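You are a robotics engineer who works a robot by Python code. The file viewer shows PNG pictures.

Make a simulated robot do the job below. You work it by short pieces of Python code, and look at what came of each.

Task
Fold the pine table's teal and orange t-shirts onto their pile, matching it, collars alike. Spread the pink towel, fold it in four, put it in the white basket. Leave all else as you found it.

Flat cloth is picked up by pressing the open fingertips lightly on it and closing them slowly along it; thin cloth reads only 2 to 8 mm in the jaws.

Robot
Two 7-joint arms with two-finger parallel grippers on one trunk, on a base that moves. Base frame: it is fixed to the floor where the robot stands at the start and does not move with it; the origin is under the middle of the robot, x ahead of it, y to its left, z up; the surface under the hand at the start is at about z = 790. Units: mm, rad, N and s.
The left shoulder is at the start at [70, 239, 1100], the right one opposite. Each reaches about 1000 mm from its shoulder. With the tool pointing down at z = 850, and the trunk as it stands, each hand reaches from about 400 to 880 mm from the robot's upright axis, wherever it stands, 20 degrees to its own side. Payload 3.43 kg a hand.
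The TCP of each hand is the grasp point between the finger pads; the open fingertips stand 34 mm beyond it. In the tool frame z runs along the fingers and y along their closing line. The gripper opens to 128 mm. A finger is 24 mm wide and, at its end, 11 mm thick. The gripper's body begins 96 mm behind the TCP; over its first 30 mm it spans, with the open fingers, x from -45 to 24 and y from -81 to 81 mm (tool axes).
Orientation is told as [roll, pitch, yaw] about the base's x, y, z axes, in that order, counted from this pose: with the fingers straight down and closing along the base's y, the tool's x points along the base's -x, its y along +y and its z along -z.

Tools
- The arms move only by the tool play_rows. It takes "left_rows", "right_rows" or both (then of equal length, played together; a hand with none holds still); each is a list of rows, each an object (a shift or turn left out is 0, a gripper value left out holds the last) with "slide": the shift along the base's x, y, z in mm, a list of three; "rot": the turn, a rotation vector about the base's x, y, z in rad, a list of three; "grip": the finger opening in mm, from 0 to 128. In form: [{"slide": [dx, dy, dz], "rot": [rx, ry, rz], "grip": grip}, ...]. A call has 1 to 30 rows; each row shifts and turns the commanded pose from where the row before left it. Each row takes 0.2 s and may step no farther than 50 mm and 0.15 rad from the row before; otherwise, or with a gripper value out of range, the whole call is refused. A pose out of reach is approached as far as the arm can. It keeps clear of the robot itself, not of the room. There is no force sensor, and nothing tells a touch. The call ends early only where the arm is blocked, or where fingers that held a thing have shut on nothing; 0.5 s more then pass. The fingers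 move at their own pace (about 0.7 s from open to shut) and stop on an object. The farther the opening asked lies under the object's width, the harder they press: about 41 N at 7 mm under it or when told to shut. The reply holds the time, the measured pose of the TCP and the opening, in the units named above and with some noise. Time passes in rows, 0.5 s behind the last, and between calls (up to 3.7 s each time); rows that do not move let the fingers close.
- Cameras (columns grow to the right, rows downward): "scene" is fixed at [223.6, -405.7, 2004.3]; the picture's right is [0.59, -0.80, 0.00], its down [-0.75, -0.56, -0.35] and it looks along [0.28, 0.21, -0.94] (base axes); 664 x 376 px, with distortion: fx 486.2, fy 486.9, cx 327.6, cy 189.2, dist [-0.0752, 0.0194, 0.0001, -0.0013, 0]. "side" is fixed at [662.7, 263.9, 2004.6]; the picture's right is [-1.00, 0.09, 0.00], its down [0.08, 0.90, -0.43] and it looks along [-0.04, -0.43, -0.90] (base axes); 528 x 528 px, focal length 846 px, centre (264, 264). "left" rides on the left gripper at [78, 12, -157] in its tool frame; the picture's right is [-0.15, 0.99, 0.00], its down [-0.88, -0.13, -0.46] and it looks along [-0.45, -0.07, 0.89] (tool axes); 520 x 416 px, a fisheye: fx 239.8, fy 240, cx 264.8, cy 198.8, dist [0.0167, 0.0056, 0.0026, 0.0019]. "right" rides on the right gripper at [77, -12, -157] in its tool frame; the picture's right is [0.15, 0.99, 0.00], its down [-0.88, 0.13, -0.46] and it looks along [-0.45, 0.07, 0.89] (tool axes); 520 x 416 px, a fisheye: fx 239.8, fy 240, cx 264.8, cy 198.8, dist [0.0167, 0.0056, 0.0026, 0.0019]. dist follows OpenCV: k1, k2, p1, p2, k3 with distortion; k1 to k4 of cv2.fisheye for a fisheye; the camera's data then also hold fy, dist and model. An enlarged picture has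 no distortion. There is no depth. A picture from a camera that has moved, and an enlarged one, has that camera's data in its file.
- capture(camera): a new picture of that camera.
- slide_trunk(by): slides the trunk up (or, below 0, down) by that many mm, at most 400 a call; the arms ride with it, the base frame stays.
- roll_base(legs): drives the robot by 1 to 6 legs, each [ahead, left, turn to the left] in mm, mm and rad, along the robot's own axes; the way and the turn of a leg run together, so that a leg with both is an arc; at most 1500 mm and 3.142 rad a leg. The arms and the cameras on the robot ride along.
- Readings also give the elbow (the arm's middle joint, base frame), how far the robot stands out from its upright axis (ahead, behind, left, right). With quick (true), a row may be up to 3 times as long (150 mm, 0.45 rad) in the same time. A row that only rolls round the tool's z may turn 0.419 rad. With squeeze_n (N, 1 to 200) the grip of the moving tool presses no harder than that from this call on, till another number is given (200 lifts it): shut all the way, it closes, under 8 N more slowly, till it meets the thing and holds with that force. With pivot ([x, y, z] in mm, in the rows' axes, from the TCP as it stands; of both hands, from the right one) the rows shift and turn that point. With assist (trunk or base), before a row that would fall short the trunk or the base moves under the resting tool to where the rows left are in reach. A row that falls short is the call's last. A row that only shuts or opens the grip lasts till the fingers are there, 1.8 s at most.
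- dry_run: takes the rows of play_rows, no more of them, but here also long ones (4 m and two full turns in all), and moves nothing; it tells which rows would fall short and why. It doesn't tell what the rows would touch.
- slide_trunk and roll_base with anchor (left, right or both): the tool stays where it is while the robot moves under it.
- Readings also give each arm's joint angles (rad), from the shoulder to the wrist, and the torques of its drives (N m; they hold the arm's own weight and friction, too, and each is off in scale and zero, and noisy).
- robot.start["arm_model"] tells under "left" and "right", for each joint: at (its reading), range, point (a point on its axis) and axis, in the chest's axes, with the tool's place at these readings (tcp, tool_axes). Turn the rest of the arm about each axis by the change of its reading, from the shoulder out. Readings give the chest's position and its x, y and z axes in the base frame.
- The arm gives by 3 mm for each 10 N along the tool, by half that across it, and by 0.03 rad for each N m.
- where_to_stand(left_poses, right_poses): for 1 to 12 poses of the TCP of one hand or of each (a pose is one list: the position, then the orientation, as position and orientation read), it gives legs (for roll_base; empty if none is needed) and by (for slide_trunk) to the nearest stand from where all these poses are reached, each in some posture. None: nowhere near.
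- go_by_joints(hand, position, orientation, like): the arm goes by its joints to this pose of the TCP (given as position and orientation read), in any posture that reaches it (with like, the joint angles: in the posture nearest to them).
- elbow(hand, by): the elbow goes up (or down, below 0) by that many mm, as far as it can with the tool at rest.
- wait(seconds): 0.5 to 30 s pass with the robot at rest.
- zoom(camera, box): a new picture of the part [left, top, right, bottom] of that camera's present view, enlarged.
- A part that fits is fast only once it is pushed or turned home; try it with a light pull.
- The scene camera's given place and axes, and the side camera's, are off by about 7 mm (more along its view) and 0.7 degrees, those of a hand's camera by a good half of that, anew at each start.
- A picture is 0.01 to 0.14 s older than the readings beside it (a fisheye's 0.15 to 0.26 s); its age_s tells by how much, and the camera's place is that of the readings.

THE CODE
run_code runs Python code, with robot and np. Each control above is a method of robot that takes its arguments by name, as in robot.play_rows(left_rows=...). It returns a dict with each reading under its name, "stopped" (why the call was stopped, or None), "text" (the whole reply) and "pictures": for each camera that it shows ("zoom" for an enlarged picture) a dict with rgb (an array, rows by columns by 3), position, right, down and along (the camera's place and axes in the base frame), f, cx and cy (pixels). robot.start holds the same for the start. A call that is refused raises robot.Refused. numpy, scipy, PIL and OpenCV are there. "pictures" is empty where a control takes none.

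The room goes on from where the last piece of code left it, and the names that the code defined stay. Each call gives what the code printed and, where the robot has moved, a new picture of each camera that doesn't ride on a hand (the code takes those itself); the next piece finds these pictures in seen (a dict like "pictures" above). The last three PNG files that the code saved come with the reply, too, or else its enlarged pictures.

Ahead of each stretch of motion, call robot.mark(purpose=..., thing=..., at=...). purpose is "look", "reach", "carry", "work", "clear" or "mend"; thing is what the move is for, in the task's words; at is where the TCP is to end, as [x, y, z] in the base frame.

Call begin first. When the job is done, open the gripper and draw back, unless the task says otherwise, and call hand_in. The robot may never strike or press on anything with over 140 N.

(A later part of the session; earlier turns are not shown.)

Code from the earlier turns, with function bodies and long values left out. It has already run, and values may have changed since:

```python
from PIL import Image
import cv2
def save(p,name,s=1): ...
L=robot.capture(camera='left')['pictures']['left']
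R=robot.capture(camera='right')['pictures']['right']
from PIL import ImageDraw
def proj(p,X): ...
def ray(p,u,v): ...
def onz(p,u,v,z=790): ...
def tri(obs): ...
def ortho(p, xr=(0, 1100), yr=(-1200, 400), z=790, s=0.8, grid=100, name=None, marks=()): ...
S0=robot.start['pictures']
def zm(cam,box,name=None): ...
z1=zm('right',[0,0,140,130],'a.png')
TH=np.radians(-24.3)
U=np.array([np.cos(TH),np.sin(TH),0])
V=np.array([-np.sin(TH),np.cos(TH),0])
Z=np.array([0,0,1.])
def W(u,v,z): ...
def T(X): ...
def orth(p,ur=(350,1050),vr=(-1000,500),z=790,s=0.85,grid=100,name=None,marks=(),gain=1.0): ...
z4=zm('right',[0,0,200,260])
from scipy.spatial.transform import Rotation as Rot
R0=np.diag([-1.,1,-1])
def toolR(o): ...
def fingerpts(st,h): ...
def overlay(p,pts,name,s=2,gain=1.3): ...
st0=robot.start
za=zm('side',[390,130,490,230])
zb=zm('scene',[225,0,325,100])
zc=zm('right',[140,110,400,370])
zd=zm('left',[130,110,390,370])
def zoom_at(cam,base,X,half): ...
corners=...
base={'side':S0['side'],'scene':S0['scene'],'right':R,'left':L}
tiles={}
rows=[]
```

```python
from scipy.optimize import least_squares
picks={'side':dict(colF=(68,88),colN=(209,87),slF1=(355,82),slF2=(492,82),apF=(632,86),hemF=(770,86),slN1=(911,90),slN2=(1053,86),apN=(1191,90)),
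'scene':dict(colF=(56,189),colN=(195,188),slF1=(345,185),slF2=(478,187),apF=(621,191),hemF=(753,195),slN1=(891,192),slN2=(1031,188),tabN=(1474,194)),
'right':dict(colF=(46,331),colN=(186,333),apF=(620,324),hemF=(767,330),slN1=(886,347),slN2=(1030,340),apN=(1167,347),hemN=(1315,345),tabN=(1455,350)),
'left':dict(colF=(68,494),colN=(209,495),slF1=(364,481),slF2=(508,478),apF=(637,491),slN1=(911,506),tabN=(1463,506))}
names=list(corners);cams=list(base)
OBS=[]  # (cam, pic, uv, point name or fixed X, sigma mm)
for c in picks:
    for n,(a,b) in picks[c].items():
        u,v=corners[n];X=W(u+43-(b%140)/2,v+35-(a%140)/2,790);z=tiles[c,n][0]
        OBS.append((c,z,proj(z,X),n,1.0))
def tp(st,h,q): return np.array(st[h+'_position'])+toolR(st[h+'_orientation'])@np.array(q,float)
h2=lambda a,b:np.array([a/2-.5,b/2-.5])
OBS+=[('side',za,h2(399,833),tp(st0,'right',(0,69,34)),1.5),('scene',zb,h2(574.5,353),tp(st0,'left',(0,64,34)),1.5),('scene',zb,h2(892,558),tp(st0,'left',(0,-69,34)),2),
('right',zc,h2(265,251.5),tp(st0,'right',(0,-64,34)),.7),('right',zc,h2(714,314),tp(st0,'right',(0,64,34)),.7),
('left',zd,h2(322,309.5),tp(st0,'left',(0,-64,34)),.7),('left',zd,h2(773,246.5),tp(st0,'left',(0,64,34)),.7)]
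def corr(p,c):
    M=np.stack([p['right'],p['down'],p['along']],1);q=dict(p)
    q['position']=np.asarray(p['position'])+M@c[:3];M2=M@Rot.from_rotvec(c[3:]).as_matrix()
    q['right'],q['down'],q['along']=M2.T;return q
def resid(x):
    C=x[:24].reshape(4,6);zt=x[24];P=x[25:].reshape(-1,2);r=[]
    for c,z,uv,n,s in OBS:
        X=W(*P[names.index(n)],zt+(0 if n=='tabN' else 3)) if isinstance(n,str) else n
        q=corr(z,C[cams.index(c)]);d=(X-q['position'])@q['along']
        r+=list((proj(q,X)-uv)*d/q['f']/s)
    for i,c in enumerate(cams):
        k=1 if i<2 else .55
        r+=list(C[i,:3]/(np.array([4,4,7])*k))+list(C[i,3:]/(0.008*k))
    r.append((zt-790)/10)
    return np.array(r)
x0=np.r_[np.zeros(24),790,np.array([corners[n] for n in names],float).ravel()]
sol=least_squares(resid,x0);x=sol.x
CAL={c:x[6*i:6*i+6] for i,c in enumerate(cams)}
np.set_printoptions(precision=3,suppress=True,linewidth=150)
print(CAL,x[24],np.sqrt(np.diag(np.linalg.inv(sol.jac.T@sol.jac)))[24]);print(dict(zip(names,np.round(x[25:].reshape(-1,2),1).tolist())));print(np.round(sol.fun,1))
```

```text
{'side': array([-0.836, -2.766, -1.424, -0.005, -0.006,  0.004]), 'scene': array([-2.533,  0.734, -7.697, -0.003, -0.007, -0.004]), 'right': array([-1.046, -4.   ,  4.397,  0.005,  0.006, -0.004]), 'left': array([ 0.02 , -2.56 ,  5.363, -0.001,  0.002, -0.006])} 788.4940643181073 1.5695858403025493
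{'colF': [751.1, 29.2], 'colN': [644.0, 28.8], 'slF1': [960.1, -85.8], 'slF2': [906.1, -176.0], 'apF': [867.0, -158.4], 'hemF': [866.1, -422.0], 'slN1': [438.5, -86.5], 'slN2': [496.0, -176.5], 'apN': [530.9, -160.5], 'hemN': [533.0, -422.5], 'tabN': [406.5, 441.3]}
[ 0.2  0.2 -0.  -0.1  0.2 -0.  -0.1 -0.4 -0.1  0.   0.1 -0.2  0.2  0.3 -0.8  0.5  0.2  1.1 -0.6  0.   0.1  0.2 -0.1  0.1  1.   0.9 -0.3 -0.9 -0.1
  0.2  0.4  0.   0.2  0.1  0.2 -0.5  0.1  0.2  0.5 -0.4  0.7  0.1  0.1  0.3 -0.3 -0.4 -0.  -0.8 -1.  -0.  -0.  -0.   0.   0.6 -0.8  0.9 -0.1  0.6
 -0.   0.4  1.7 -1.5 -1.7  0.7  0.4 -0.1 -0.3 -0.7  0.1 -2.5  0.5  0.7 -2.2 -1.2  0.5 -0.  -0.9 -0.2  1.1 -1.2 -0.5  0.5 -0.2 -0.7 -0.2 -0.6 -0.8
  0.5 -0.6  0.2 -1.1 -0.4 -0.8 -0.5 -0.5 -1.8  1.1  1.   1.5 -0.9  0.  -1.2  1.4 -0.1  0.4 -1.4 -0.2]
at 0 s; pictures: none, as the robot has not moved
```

```python
from scipy.interpolate import PchipInterpolator
from scipy.spatial.transform import Slerp
ZT=788.5
def cap(cam): return corr(robot.capture(camera=cam)['pictures'][cam],CAL[cam])
def zmc(cam,box): return corr(robot.zoom(camera=cam,box=[int(b) for b in box])['pictures']['zoom'],CAL[cam])
def ori(yaw=0,lu=0,lv=0):
    # yaw (deg) from "closing along v"; lu, lv: the wrist leans toward +u / +v by that many degrees
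    rv=np.radians(lu)*V-np.radians(lv)*U
    return Rot.from_rotvec(rv).as_matrix()@Rot.from_euler('z',TH+np.radians(yaw)).as_matrix()@R0
ST=dict(robot.start);CMD={}
def sync(h=None):
    for k in ([h] if h else ['left','right']):
        g=CMD[k][2] if k in CMD else 128.
        CMD[k]=[np.array(ST[k+'_position'],float),toolR(ST[k+'_orientation']),g]
sync()
def tip(h,meas=False):
    if meas: p,Rm=np.array(ST[h+'_position']),toolR(ST[h+'_orientation'])
    else: p,Rm=CMD[h][:2]
    q=T(p+34*Rm[:,2]);q[2]-=ZT;return q
def K(u,v,h,R=None,g=None,n=None): return dict(p=np.array([u,v,h],float),R=R,g=g,n=n)
def sample(h,keys,ns,smooth,start=None):
    p0,Rm,g=start or CMD[h];q=T(p0+34*Rm[:,2]);q[2]-=ZT
    P=[q];Rs=[Rm];G=[g]
    for k in keys:
        P.append(k['p']);Rs.append(Rs[-1] if k['R'] is None else k['R']);G.append(G[-1] if k['g'] is None else k['g'])
    t=np.r_[0,np.cumsum(ns)];tt=np.arange(t[-1]+1)
    P=np.array(P)
    PP=PchipInterpolator(t,P)(tt) if smooth and len(t)>2 else np.stack([np.interp(tt,t,P[:,i]) for i in range(3)],1)
    RR=Slerp(t,Rot.from_matrix(np.array(Rs)))(tt).as_matrix();GG=np.interp(tt,t,G)
    return [[W(p[0],p[1],p[2]+ZT)-34*r[:,2],r,gg] for p,r,gg in zip(PP,RR,GG)]
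def torows(S):
    rows=[]
    for a,b in zip(S[:-1],S[1:]):
        r={'slide':(b[0]-a[0]).tolist(),'rot':Rot.from_matrix(b[1]@a[1].T).as_rotvec().tolist()}
        if abs(b[2]-a[2])>1e-6: r['grip']=float(b[2])
        rows.append(r)
    return rows
def plan(left=None,right=None,speed=42,smooth=True,lim=(49.5,0.148)):
    hs={h:k for h,k in (('left',left),('right',right)) if k}
    m=len(next(iter(hs.values())));ns=np.ones(m,int)
    for h,keys in hs.items():
        assert len(keys)==m
        S=sample(h,keys,np.ones(m,int),False)
        for i,(r,k) in enumerate(zip(torows(S),keys)):
            ns[i]=max(ns[i],k['n'] or np.ceil(np.linalg.norm(r['slide'])/speed),np.ceil(np.linalg.norm(r['rot'])/(lim[1]-.005)))
    while True:
        SS={h:sample(h,k,ns,smooth) for h,k in hs.items()};seg=np.repeat(np.arange(m),ns);bad=set()
        for h in SS:
            for i,r in enumerate(torows(SS[h])):
                if np.linalg.norm(r['slide'])>lim[0] or np.linalg.norm(r['rot'])>lim[1]: bad.add(seg[i])
        if not bad: return SS
        for i in bad: ns[i]+=1
def status():
    for h in ('left','right'):
        e=np.degrees(Rot.from_matrix(toolR(ST[h+'_orientation'])@CMD[h][1].T).magnitude())
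        print(h,'tip',np.round(tip(h,True),1),'cmd',np.round(tip(h),1),'rot err %.1f'%e,'grip',ST[h+'_grip_width'],'q',np.round(ST[h+'_joint angles'],2),'tau',np.round(ST[h+'_joint torques'],1))
def upd(r):
    ST.update({k:v for k,v in r.items() if k!='pictures'});return r
def go(left=None,right=None,speed=42,smooth=True,quiet=False,**kw):
    SS=plan(left,right,speed,smooth,(149,.44) if kw.get('quick') else (49.5,.148));rows={h:torows(S) for h,S in SS.items()};N=len(next(iter(rows.values())))
    for a in range(0,N,30):
        r=upd(robot.play_rows(**{h+'_rows':rows[h][a:a+30] for h in rows},**kw))
        for h in SS: CMD[h]=list(SS[h][min(a+30,N)])
        if r['stopped']:
            print('STOPPED',r['stopped']);print(r['text'][:900]);sync();status();raise RuntimeError('stopped')
    if not quiet: print('rows',N,'t',ST['t']);status()
    return r
def dry(left=None,right=None):
    hs={h:k for h,k in (('left',left),('right',right)) if k}
    rows={h+'_rows':torows(sample(h,k,np.ones(len(k),int),False)) for h,k in hs.items()}
    r=robot.dry_run(**rows);print(r['text'][:1200]);return r
def mark(purpose,thing,k): robot.mark(purpose=purpose,thing=thing,at=[float(a) for a in W(k[0],k[1],k[2]+ZT+34)])
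def base_uv():
    x,y,a=ST['robot x, y, heading'];return T([x,y,0])[:2],np.degrees(a-TH)
def virt(k,u0,v0):
    # the same pose relative to the robot, if the robot stood at (u0,v0) square to the table
    x,y,a=ST['robot x, y, heading'];Rz=Rot.from_euler('z',a-TH).as_matrix()
    X=Rz@W(k['p'][0]-u0,k['p'][1]-v0,0)+[x,y,0];q=T(X)
    return K(q[0],q[1],k['p'][2],None if k['R'] is None else Rz@k['R'])
for u0 in (100,130):
  for yl,yr in ((-90,90),(90,-90)):
    Lk=[K(700,-100,150,ori(yl/2)),K(915,-122,0,ori(yl)),K(690,-122,60),K(485,-122,0),K(720,-122,20)]
    Rk=[K(600,-405,150,ori(yr/2)),K(846,-405,0,ori(yr)),K(700,-405,60),K(552,-405,0),K(660,-405,20)]
    print(u0,yl,yr);dry([virt(k,u0,-260) for k in Lk],[virt(k,u0,-260) for k in Rk])
```

```text
100 -90 90
right hand would fall short: row 2, 3, 4, 5 (row 2: joint 7 at its end (1 is at the shoulder); short by 179.0 mm and 0.471 rad; another posture of the arm reaches the last pose; with assist the robot looks for a place from which the rows are in reach)
100 90 -90
left hand would fall short: row 4, 5 (row 4: joint 3, 7 at its end (1 is at the shoulder); short by 80.0 mm and 0.0 rad; another posture of the arm reaches the last pose; with assist the robot looks for a place from which the rows are in reach)
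130 -90 90
left hand would fall short: row 4 (row 4: joint 4 at its end (1 is at the shoulder); short by 10.0 mm and 0.0 rad; another posture of the arm reaches the last pose; with assist the robot looks for a place from which the rows are in reach)
right hand would fall short: row 2, 3, 4, 5 (row 2: joint 7 at its end (1 is at the shoulder); short by 164.0 mm and 0.436 rad; another posture of the arm reaches the last pose; with assist the robot looks for a place from which the rows are in reach)
130 90 -90
left hand would fall short: row 4, 5 (row 4: joint 3, 7 at its end (1 is at the shoulder); short by 107.0 mm and 0.0 rad; another posture of the arm reaches the last pose; with assist the robot looks for a place from which the rows are in reach)
at 0 s; pictures: scene, side
```

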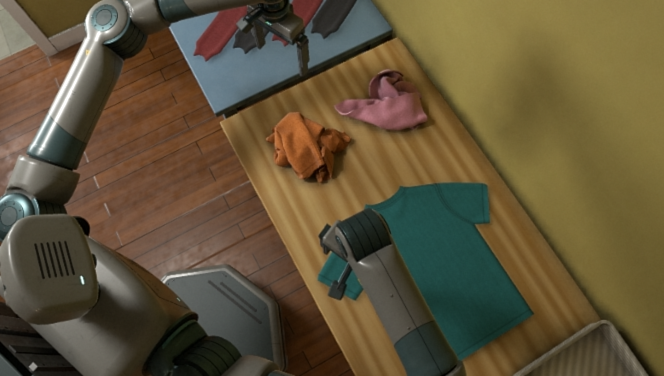

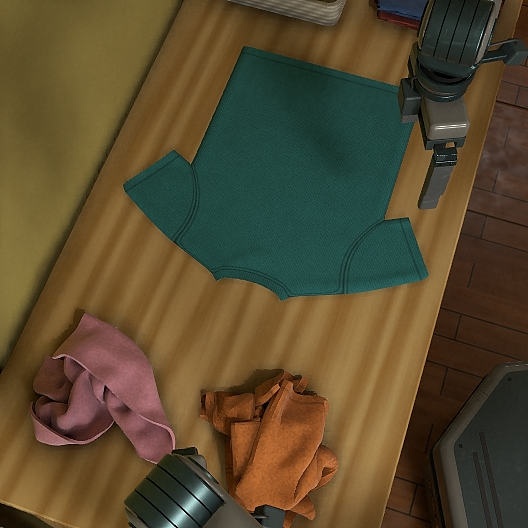

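```python
def drive(u0,v0,yaw=0,**kw):
    x,y,a=ST['robot x, y, heading'];d=W(u0,v0,0)[:2]-[x,y];th=TH+np.radians(yaw)-a
    c,s=np.cos(-a-th/2),np.sin(-a-th/2);k=np.sinc(th/2/np.pi)
    leg=[float((c*d[0]-s*d[1])/k),float((s*d[0]+c*d[1])/k),float(th)]
    r=upd(robot.roll_base(legs=[leg],**kw));sync();print('leg',np.round(leg,3),'stopped',r['stopped'],'base',base_uv());status();return r
mark('reach','teal t-shirt',(853,-83,178))
r=drive(118,-215);print(r['text'])
```

```text
leg [  69.678 -240.198   -0.43 ] stopped None base (array([ 116.45 , -221.943]), np.float64(-0.05070629305998414))
left tip [853.7 -90.7 178.8] cmd [853.7 -90.7 178.8] rot err 0.0 grip 128.2 q [ 1.79  0.33 -1.6   1.12  1.74 -1.7   0.8 ] tau [28.6  0.   8.2 -2.6 -0.6  0.8  0.2]
right tip [ 517.3 -555.8  224.3] cmd [ 517.3 -555.8  224.3] rot err 0.0 grip 128.2 q [ 2.27  1.16 -1.79  2.28 -1.09  1.71 -2.02] tau [ 12.3 -10.3   6.5  -4.5  -0.    0.1  -0.1]
t: 2.6
left_position: [740.8, -434.1, 1001.3]
left_orientation: [0.002, 0.002, -0.428]
left_grip_width: 128.2
left_joint angles: [1.792, 0.333, -1.597, 1.121, 1.738, -1.703, 0.798]
left_joint torques: [28.58, 0.03, 8.17, -2.6, -0.6, 0.75, 0.25]
left_elbow: [594.0, -129.0, 1190.0]
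right_position: [242.8, -719.5, 1046.8]
right_orientation: [0.002, 0.002, -0.429]
right_grip_width: 128.2
right_joint angles: [2.269, 1.161, -1.794, 2.281, -1.091, 1.71, -2.018]
right_joint torques: [12.33, -10.26, 6.5, -4.54, -0.02, 0.1, -0.07]
right_elbow: [-34.0, -907.0, 1223.0]
trunk travel left (down, up): [-580.0, 360.0]
robot x, y, heading: [14.8, -250.2, -0.425]
stands out: [790.0, 300.0, 420.0, 700.0]
chest position: [20.5, -250.8, 1099.4]
chest axes: [[0.9092, -0.4164, -0.004], [0.4164, 0.9092, 0.0007], [0.0033, -0.0023, 1.0]]
at 3 s; pictures: scene, side
```

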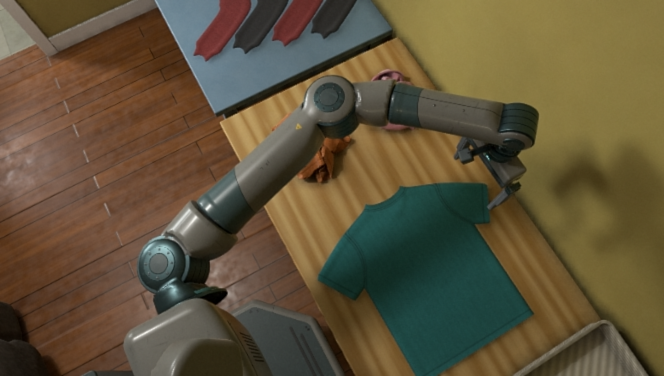

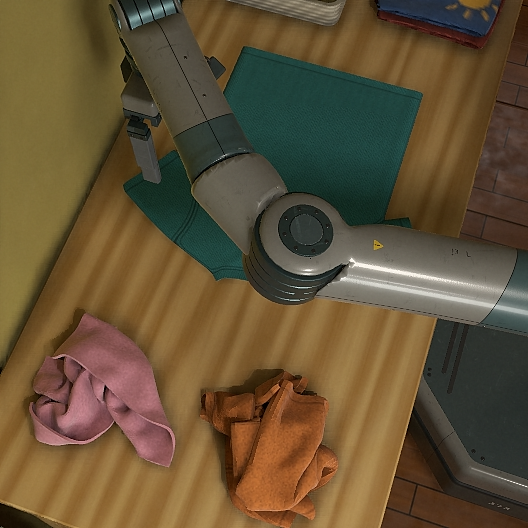

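```python
R1=cap('right');L1=cap('left')
save(R1,'a.png',2)
zp=zmc('right',[20,10,300,290])
orth(zp,ur=(380,780),vr=(-880,-380),z=822,s=2.2,grid=50,name='b.png',gain=1.4)
zs=zmc('side',[365,0,510,60]);save(zs,'c.png',2)
```

```text
at 3 s; pictures: a.png, b.png, c.png
```

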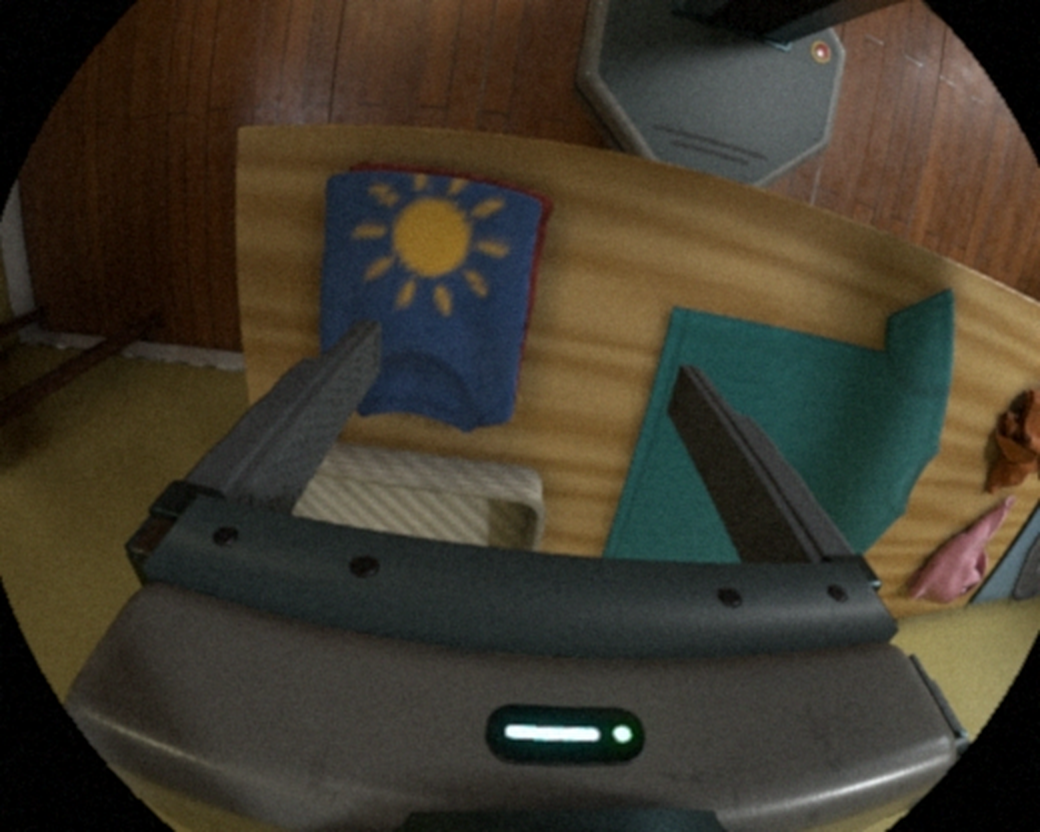

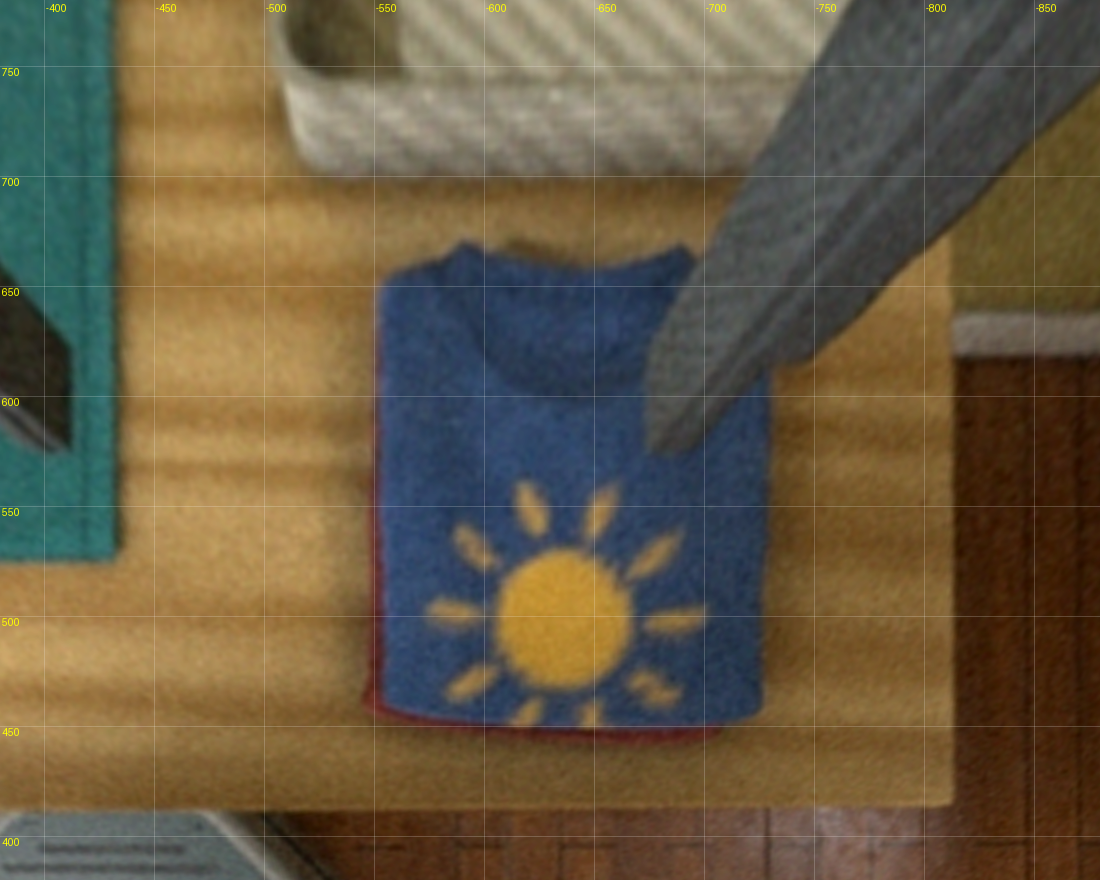

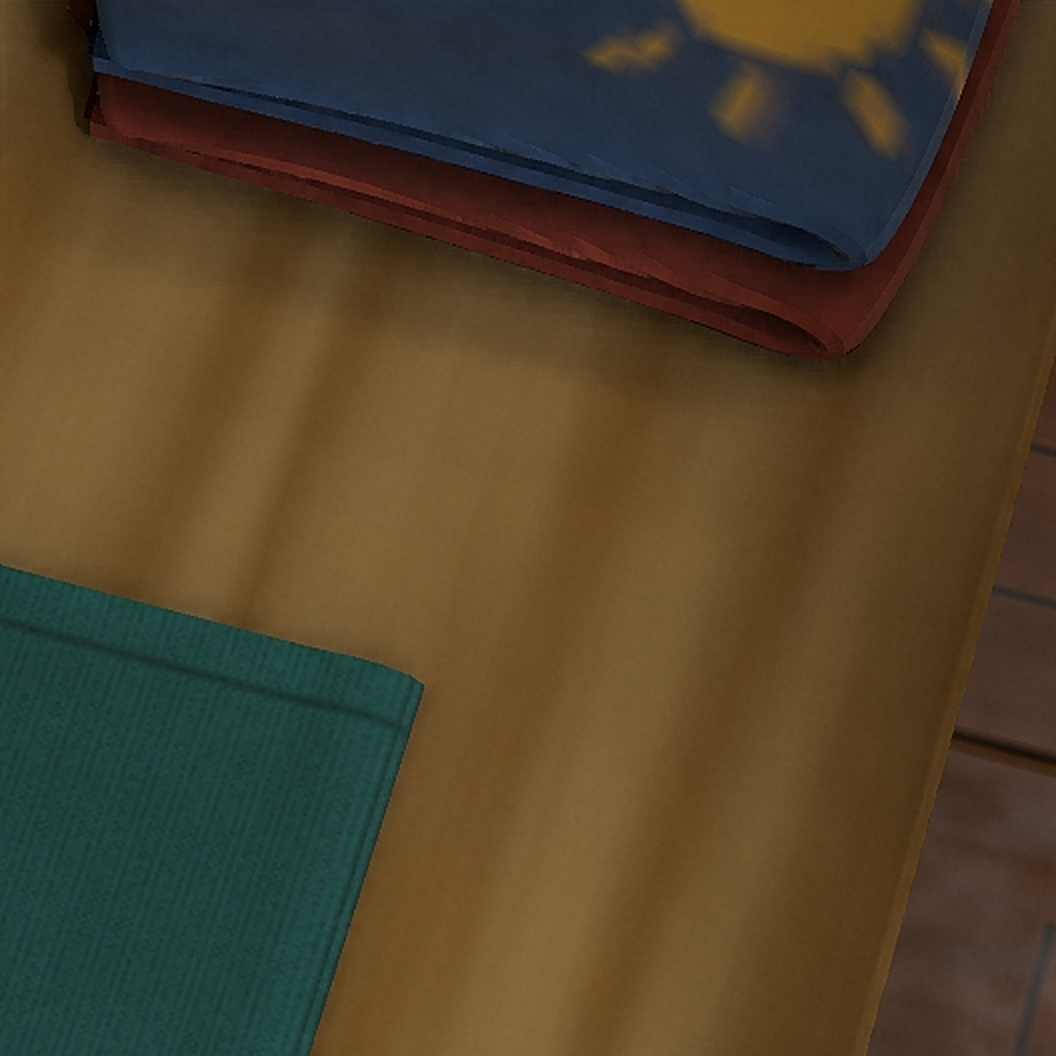

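```python
z1c=corr(z1,CAL['right']);Rc=corr(R,CAL['right']);scn0=corr(S0['scene'],CAL['scene'])
def viaortho(p,u,v,z): return tuple(proj(p,W(u,v,z)))
def fromimg(p,a,b,u1,v1,s,z): return (p,)+viaortho(p,u1-b/s,v1-a/s,z)
for nm,(a1,b1),(a2,b2) in [('sun',(495,597),(564,619)),('colL',(398,244),(464,241)),('colR',(600,250),(682,244))]:
    o1=(z1c,)+viaortho(z1,800-b1/2,-400-a1/2,820);o2=fromimg(zp,a2,b2,780,-380,2.2,822)
    X,e=tri([o1,o2]);print(nm,T(X)-[0,0,ZT],e)
X,e=tri([(zs,745/2,107/2),fromimg(zp,454,612,780,-380,2.2,822)]);print('ray',T(X)-[0,0,ZT],e)
print('hemN from right cam',T(onz(zp,*viaortho(zp,780-560/2.2,-380-118/2.2,822),ZT+3)),'table corner',T(onz(zp,*viaortho(zp,780-804/2.2,-380-953/2.2,822),ZT)))
zb1=zmc('scene',[490,300,664,376]);save(zb1,'a.png',2)
orth(zb1,ur=(650,1100),vr=(-850,-450),z=ZT+60,s=1.5,grid=50,name='b.png',gain=1.4)
orth(corr(z4,CAL['right']),ur=(650,1100),vr=(-850,-450),z=ZT+60,s=1.5,grid=50,name='c.png',gain=1.4)
```

```text
sun [ 499.069 -636.032   35.274] [array([-0., -1.]), array([-0. ,  0.4])]
colL [ 672.643 -591.053   31.01 ] [array([ 0.3, -0.4]), array([-0. ,  0.2])]
colR [ 671.052 -690.949   30.569] [array([ 0. , -0.1]), array([0. , 0.1])]
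ray [ 500.988 -586.091   39.282] [array([0.1, 0.2]), array([-0. ,  0.1])]
hemN from right cam [ 532.404 -422.743  791.5  ] table corner [ 412.32  -834.938  788.5  ]
at 3 s; pictures: a.png, b.png, c.png
```

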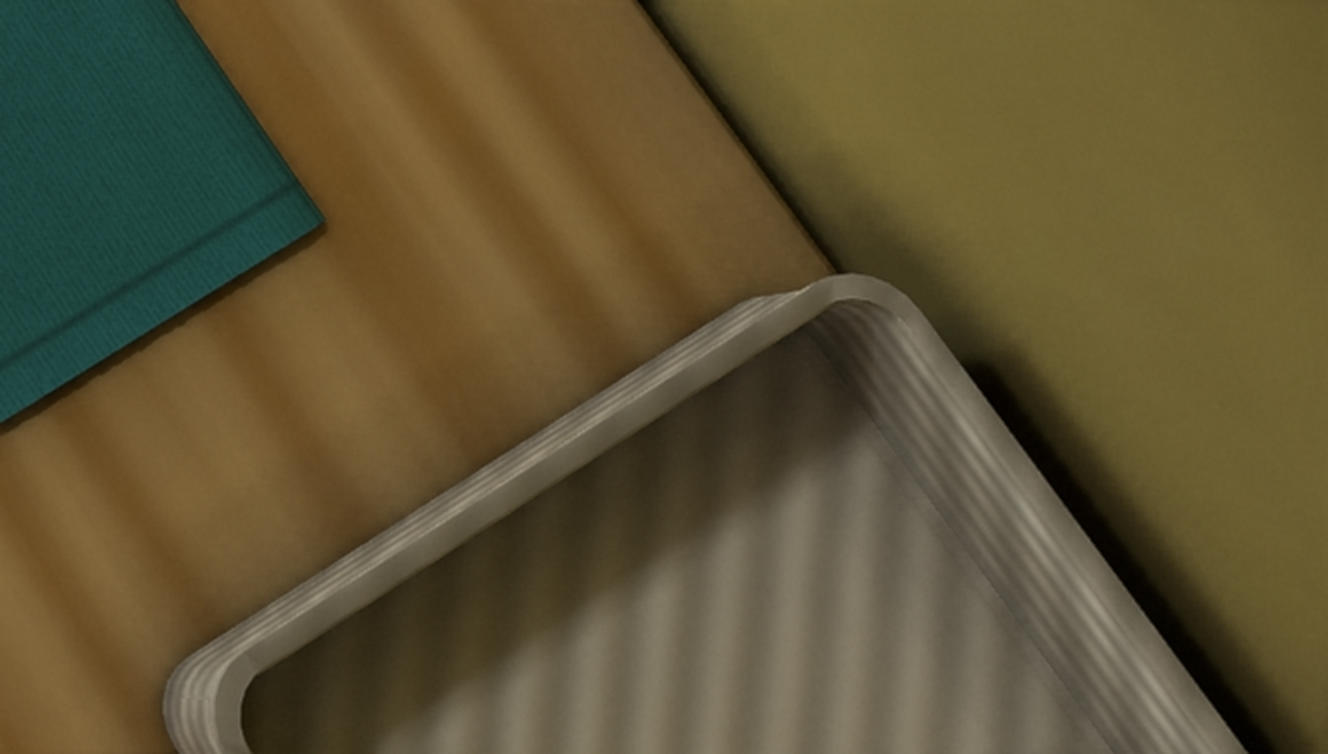

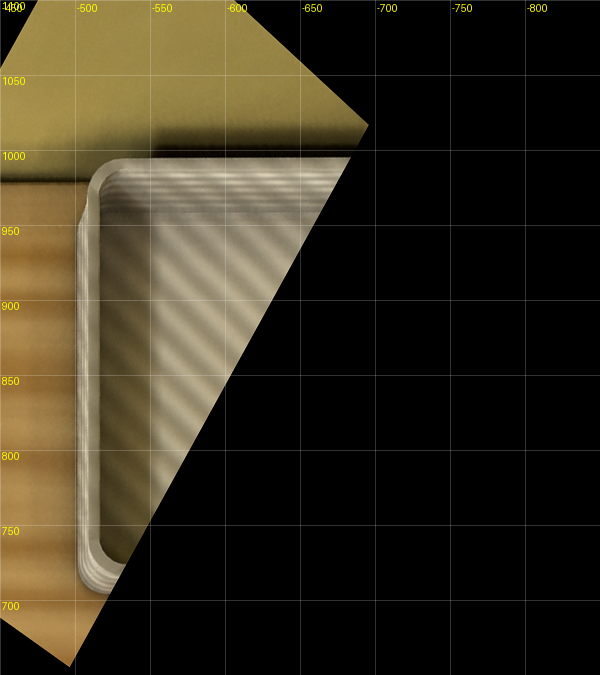

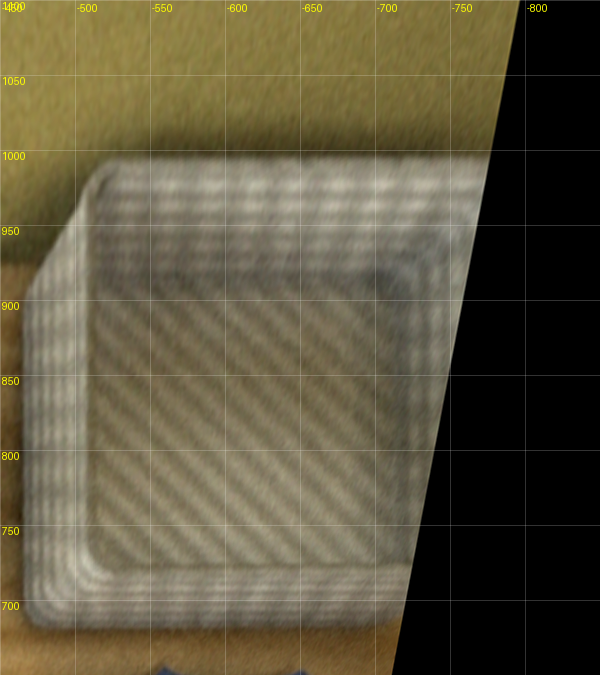

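```python
O90=ori(-90)
Lk=[K(895,-120,80,ori(-75),50),K(918,-126,14,O90,36,n=3)]
Rk=[K(815,-415,85,ori(-75),50),K(848,-408,14,O90,36,n=3)]
d=dry(Lk+[K(918,-126,0),K(790,-126,100,ori(-90,-25)),K(690,-126,15,ori(-90,-50))],Rk+[K(848,-408,0),K(790,-408,40,ori(-90,-25)),K(750,-408,15,ori(-90,-50))])
if 'fall short' not in d['text'].split('would fall short')[0] and 'would fall short' not in d['text']:
    mark('reach','teal t-shirt',(918,-126,14))
    go(Lk,Rk)
    save(cap('left'),'a.png',2);save(cap('right'),'b.png',2)
```

```text
every row is in reach
rows 13 t 6.6
left tip [ 916.9 -125.8   14.4] cmd [ 918. -126.   14.] rot err 0.3 grip 36.0 q [ 1.56  0.13 -1.61  0.74  1.59 -1.53 -0.96] tau [31.6  1.3  6.5 -1.2 -0.6  0.6  0.3]
right tip [ 846.9 -407.7   14.8] cmd [ 848. -408.   14.] rot err 0.3 grip 36.0 q [ 1.78  0.41 -2.05  1.26 -1.26  1.26 -0.82] tau [27.5 -1.3  7.6 -3.4  0.1  0.   0. ]
at 7 s; pictures: scene, side, a.png, b.png
```

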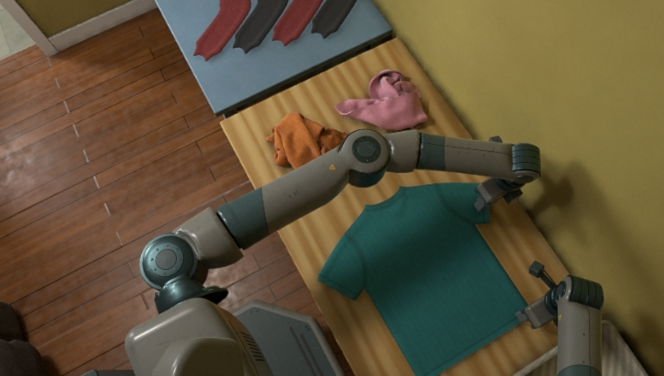

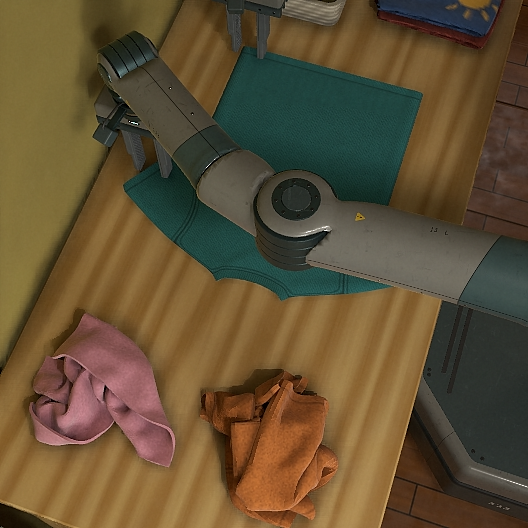

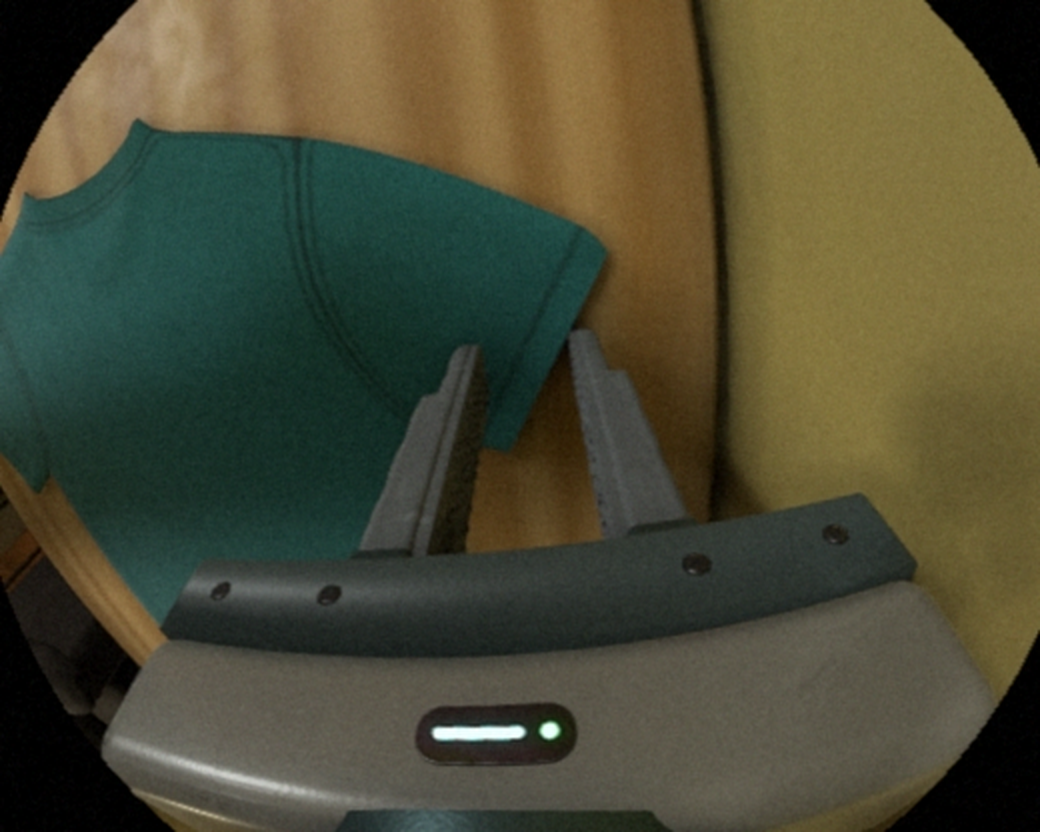

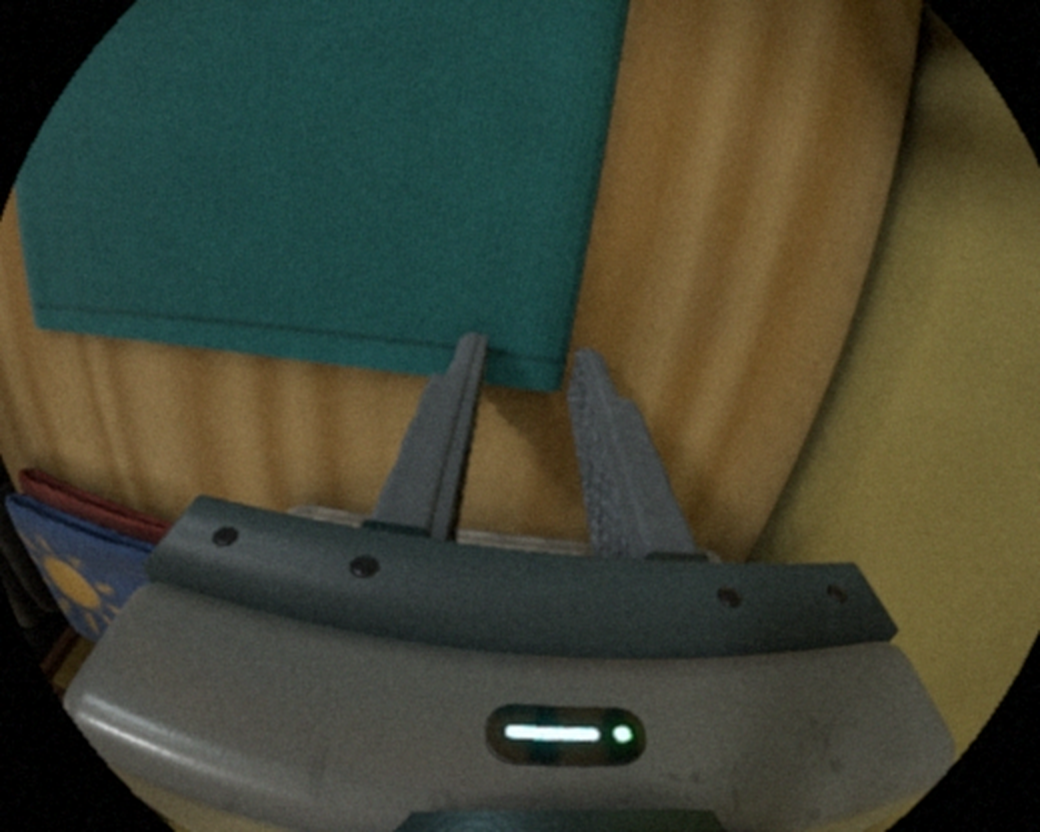

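```python
mark('reach','teal t-shirt',(916,-126,0))
go([K(915,-126,4,n=1),K(915,-126,0,n=2)],[K(846,-408,4,n=1),K(846,-408,0,n=2)])
def hz(h,name,box=(200,110,330,240),s=2,gain=1.5):
    p=zmc(h,box);im=Image.fromarray(np.clip(p['rgb']*gain,0,255).astype(np.uint8))
    if name: im.resize((int(im.width*s),int(im.height*s)),Image.LANCZOS).save(name)
    return p,im
def both(name='a.png',box=(190,100,340,250)):
    a=hz('left',None,box)[1];b=hz('right',None,box)[1];Image.fromarray(np.hstack([np.array(a),np.array(b)])).resize((1456,728),Image.LANCZOS).save(name)
both()
```

```text
rows 3 t 7.4
left tip [ 913.6 -125.5    3.9] cmd [ 915. -126.    0.] rot err 0.2 grip 36.0 q [ 1.54  0.14 -1.61  0.76  1.58 -1.51 -0.95] tau [26.6  0.7  5.9 -1.6 -0.8  0.5  0.2]
right tip [ 845.1 -407.1    3.7] cmd [ 846. -408.    0.] rot err 0.2 grip 36.0 q [ 1.77  0.41 -2.05  1.27 -1.27  1.25 -0.81] tau [24.  -1.   5.7 -3.3  0.   0.2 -0.1]
at 7 s; pictures: scene, side, a.png
```

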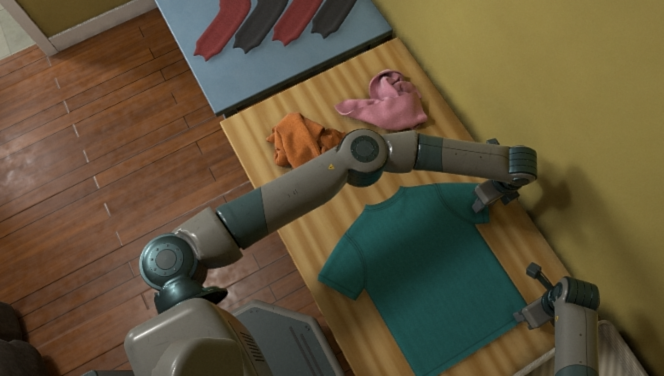

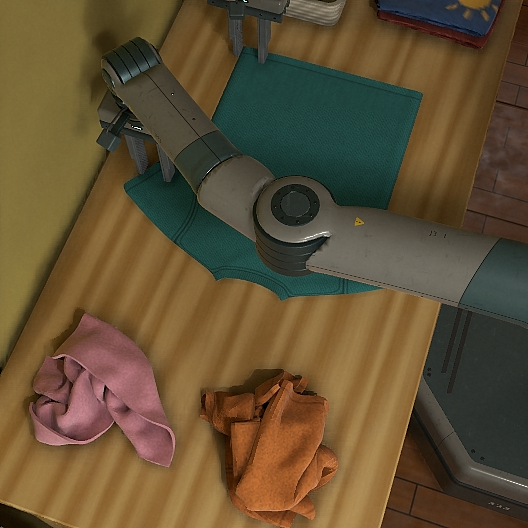

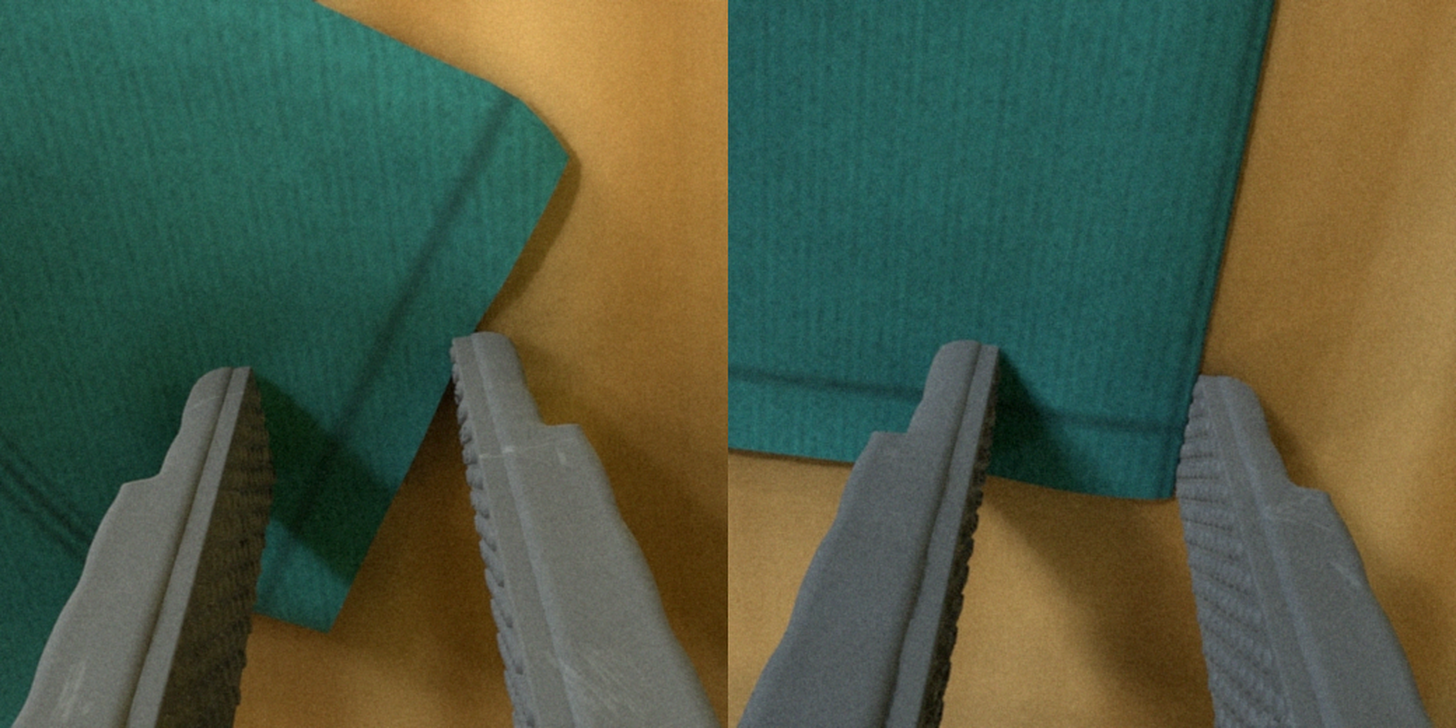

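```python
mark('reach','teal t-shirt',(897,-126,0))
go([K(908,-126,0,g=22,n=3)],[K(839,-408,0,g=22,n=3)])
both()
```

```text
rows 3 t 8.5
left tip [ 907.5 -125.1    3.9] cmd [ 908. -126.    0.] rot err 0.3 grip 21.2 q [ 1.54  0.17 -1.61  0.82  1.58 -1.51 -0.92] tau [25.6  1.8  5.6 -0.7 -0.4  0.3  0.3]
right tip [ 838.8 -406.5    3.6] cmd [ 839. -408.    0.] rot err 0.2 grip 20.9 q [ 1.77  0.42 -2.05  1.3  -1.27  1.24 -0.79] tau [23.4 -0.6  5.3 -2.   0.3  0.1  0. ]
at 9 s; pictures: scene, side, a.png
```

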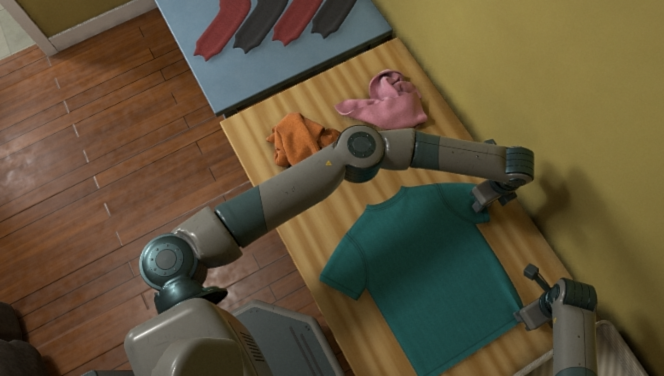

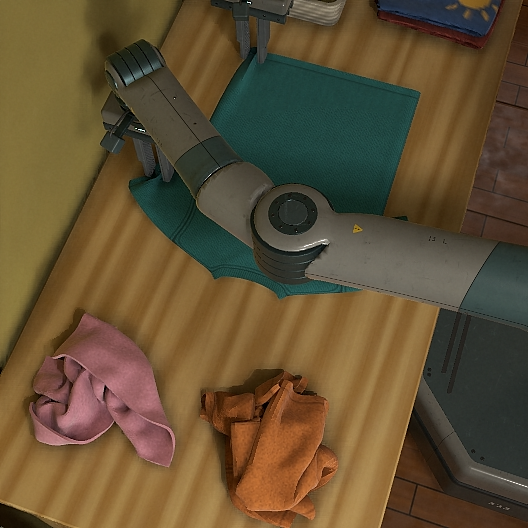

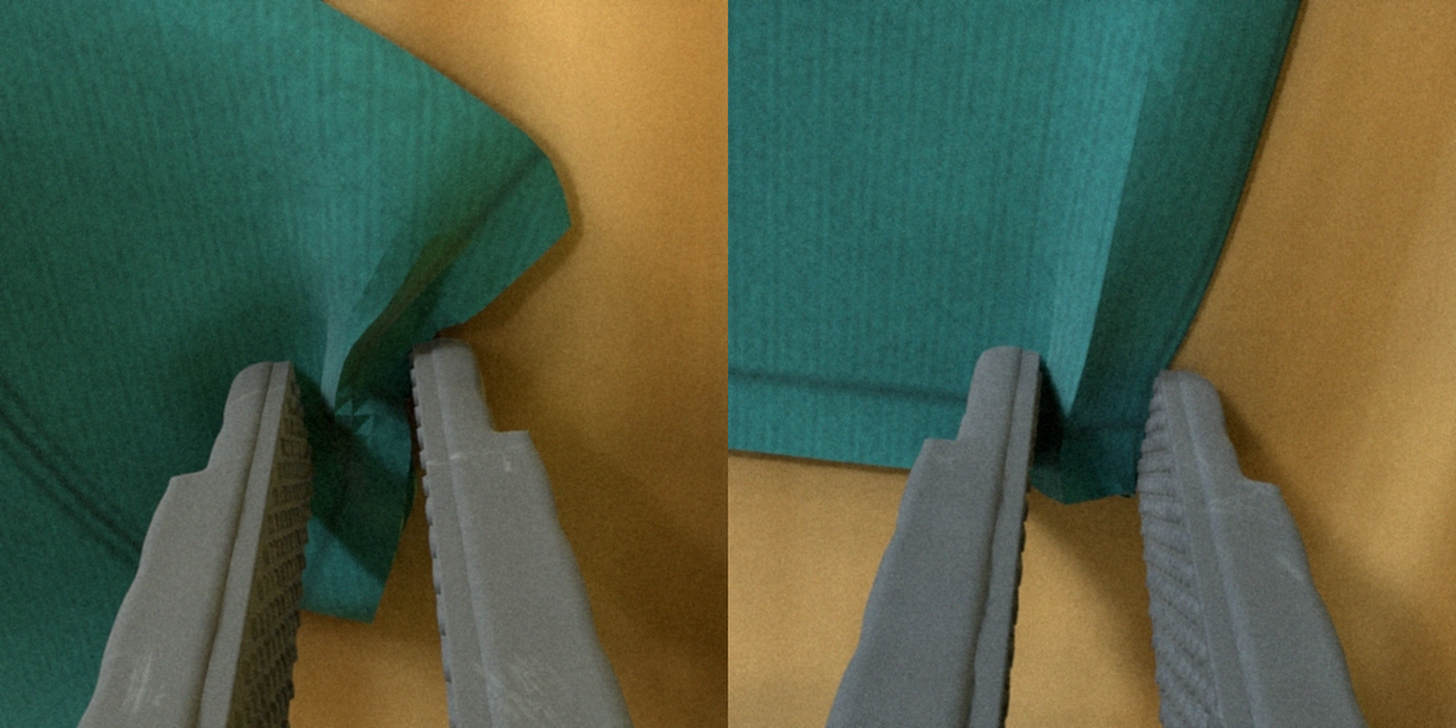

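```python
go([K(904,-126,0,g=14,n=2),K(899,-126,0,g=0,n=2),K(899,-126,1,n=1)],[K(835,-408,0,g=14,n=2),K(830,-408,0,g=0,n=2),K(830,-408,1,n=1)])
both()
def top(name='b.png',ur=(400,1020),vr=(-560,440),cam='side',z=3,s=1.3,gain=1.4,marks=(),grid=50):
    b=cap(cam);h,w=b['rgb'].shape[:2]
    c=proj(b,np.array([W(u,v,ZT+z) for u in ur for v in vr]));lo=np.maximum(c.min(0),0);hi=np.minimum(c.max(0),[w,h])
    # mosaic of enlarged tiles
    n=int(np.ceil(max(hi-lo)/260));out=None
    for i in range(n):
        for j in range(n):
            bx=[lo[0]+(hi[0]-lo[0])*i/n-4,lo[1]+(hi[1]-lo[1])*j/n-4,lo[0]+(hi[0]-lo[0])*(i+1)/n+4,lo[1]+(hi[1]-lo[1])*(j+1)/n+4]
            bx=np.clip(bx,0,[w,h,w,h]);p=zmc(cam,bx);im=orth(p,ur,vr,ZT+z,s)
            m=cv2.erode((im.sum(2)>0).astype(np.uint8),np.ones((5,5)))>0
            if out is None: out=im.copy()
            out[m]=im[m]
    I=Image.fromarray(np.clip(out*gain,0,255).astype(np.uint8));D=ImageDraw.Draw(I,'RGBA');H,Wd=out.shape[:2]
    for x in range(int(np.ceil(ur[0]/grid))*grid,int(ur[1])+1,grid):
        D.line([(0,(ur[1]-x)*s),(Wd,(ur[1]-x)*s)],fill=(255,255,255,40));D.text((2,(ur[1]-x)*s),str(x),fill=(255,255,0))
    for y in range(int(np.ceil(vr[0]/grid))*grid,int(vr[1])+1,grid):
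        D.line([((vr[1]-y)*s,0),((vr[1]-y)*s,H)],fill=(255,255,255,40));D.text(((vr[1]-y)*s+2,2),str(y),fill=(255,255,0))
    for m in marks:
        a,b=(vr[1]-m[1])*s,(ur[1]-m[0])*s;D.ellipse([a-3,b-3,a+3,b+3],outline=(255,0,0))
    I.save(name);return out
top(vr=(-500,100),s=1.6);
```

```text
rows 5 t 10.0
left tip [ 898.  -125.1    3.9] cmd [ 899. -126.    1.] rot err 0.3 grip 2.9 q [ 1.54  0.2  -1.61  0.9   1.57 -1.51 -0.87] tau [27.7  1.2  5.4 -0.8 -0.3  0.4  0.2]
right tip [ 829.5 -406.4    3.7] cmd [ 830. -408.    1.] rot err 0.2 grip 3.6 q [ 1.78  0.44 -2.06  1.34 -1.28  1.24 -0.76] tau [23.8 -0.4  5.6 -2.1  0.3  0.3 -0. ]
at 10 s; pictures: scene, side, a.png, b.png
```

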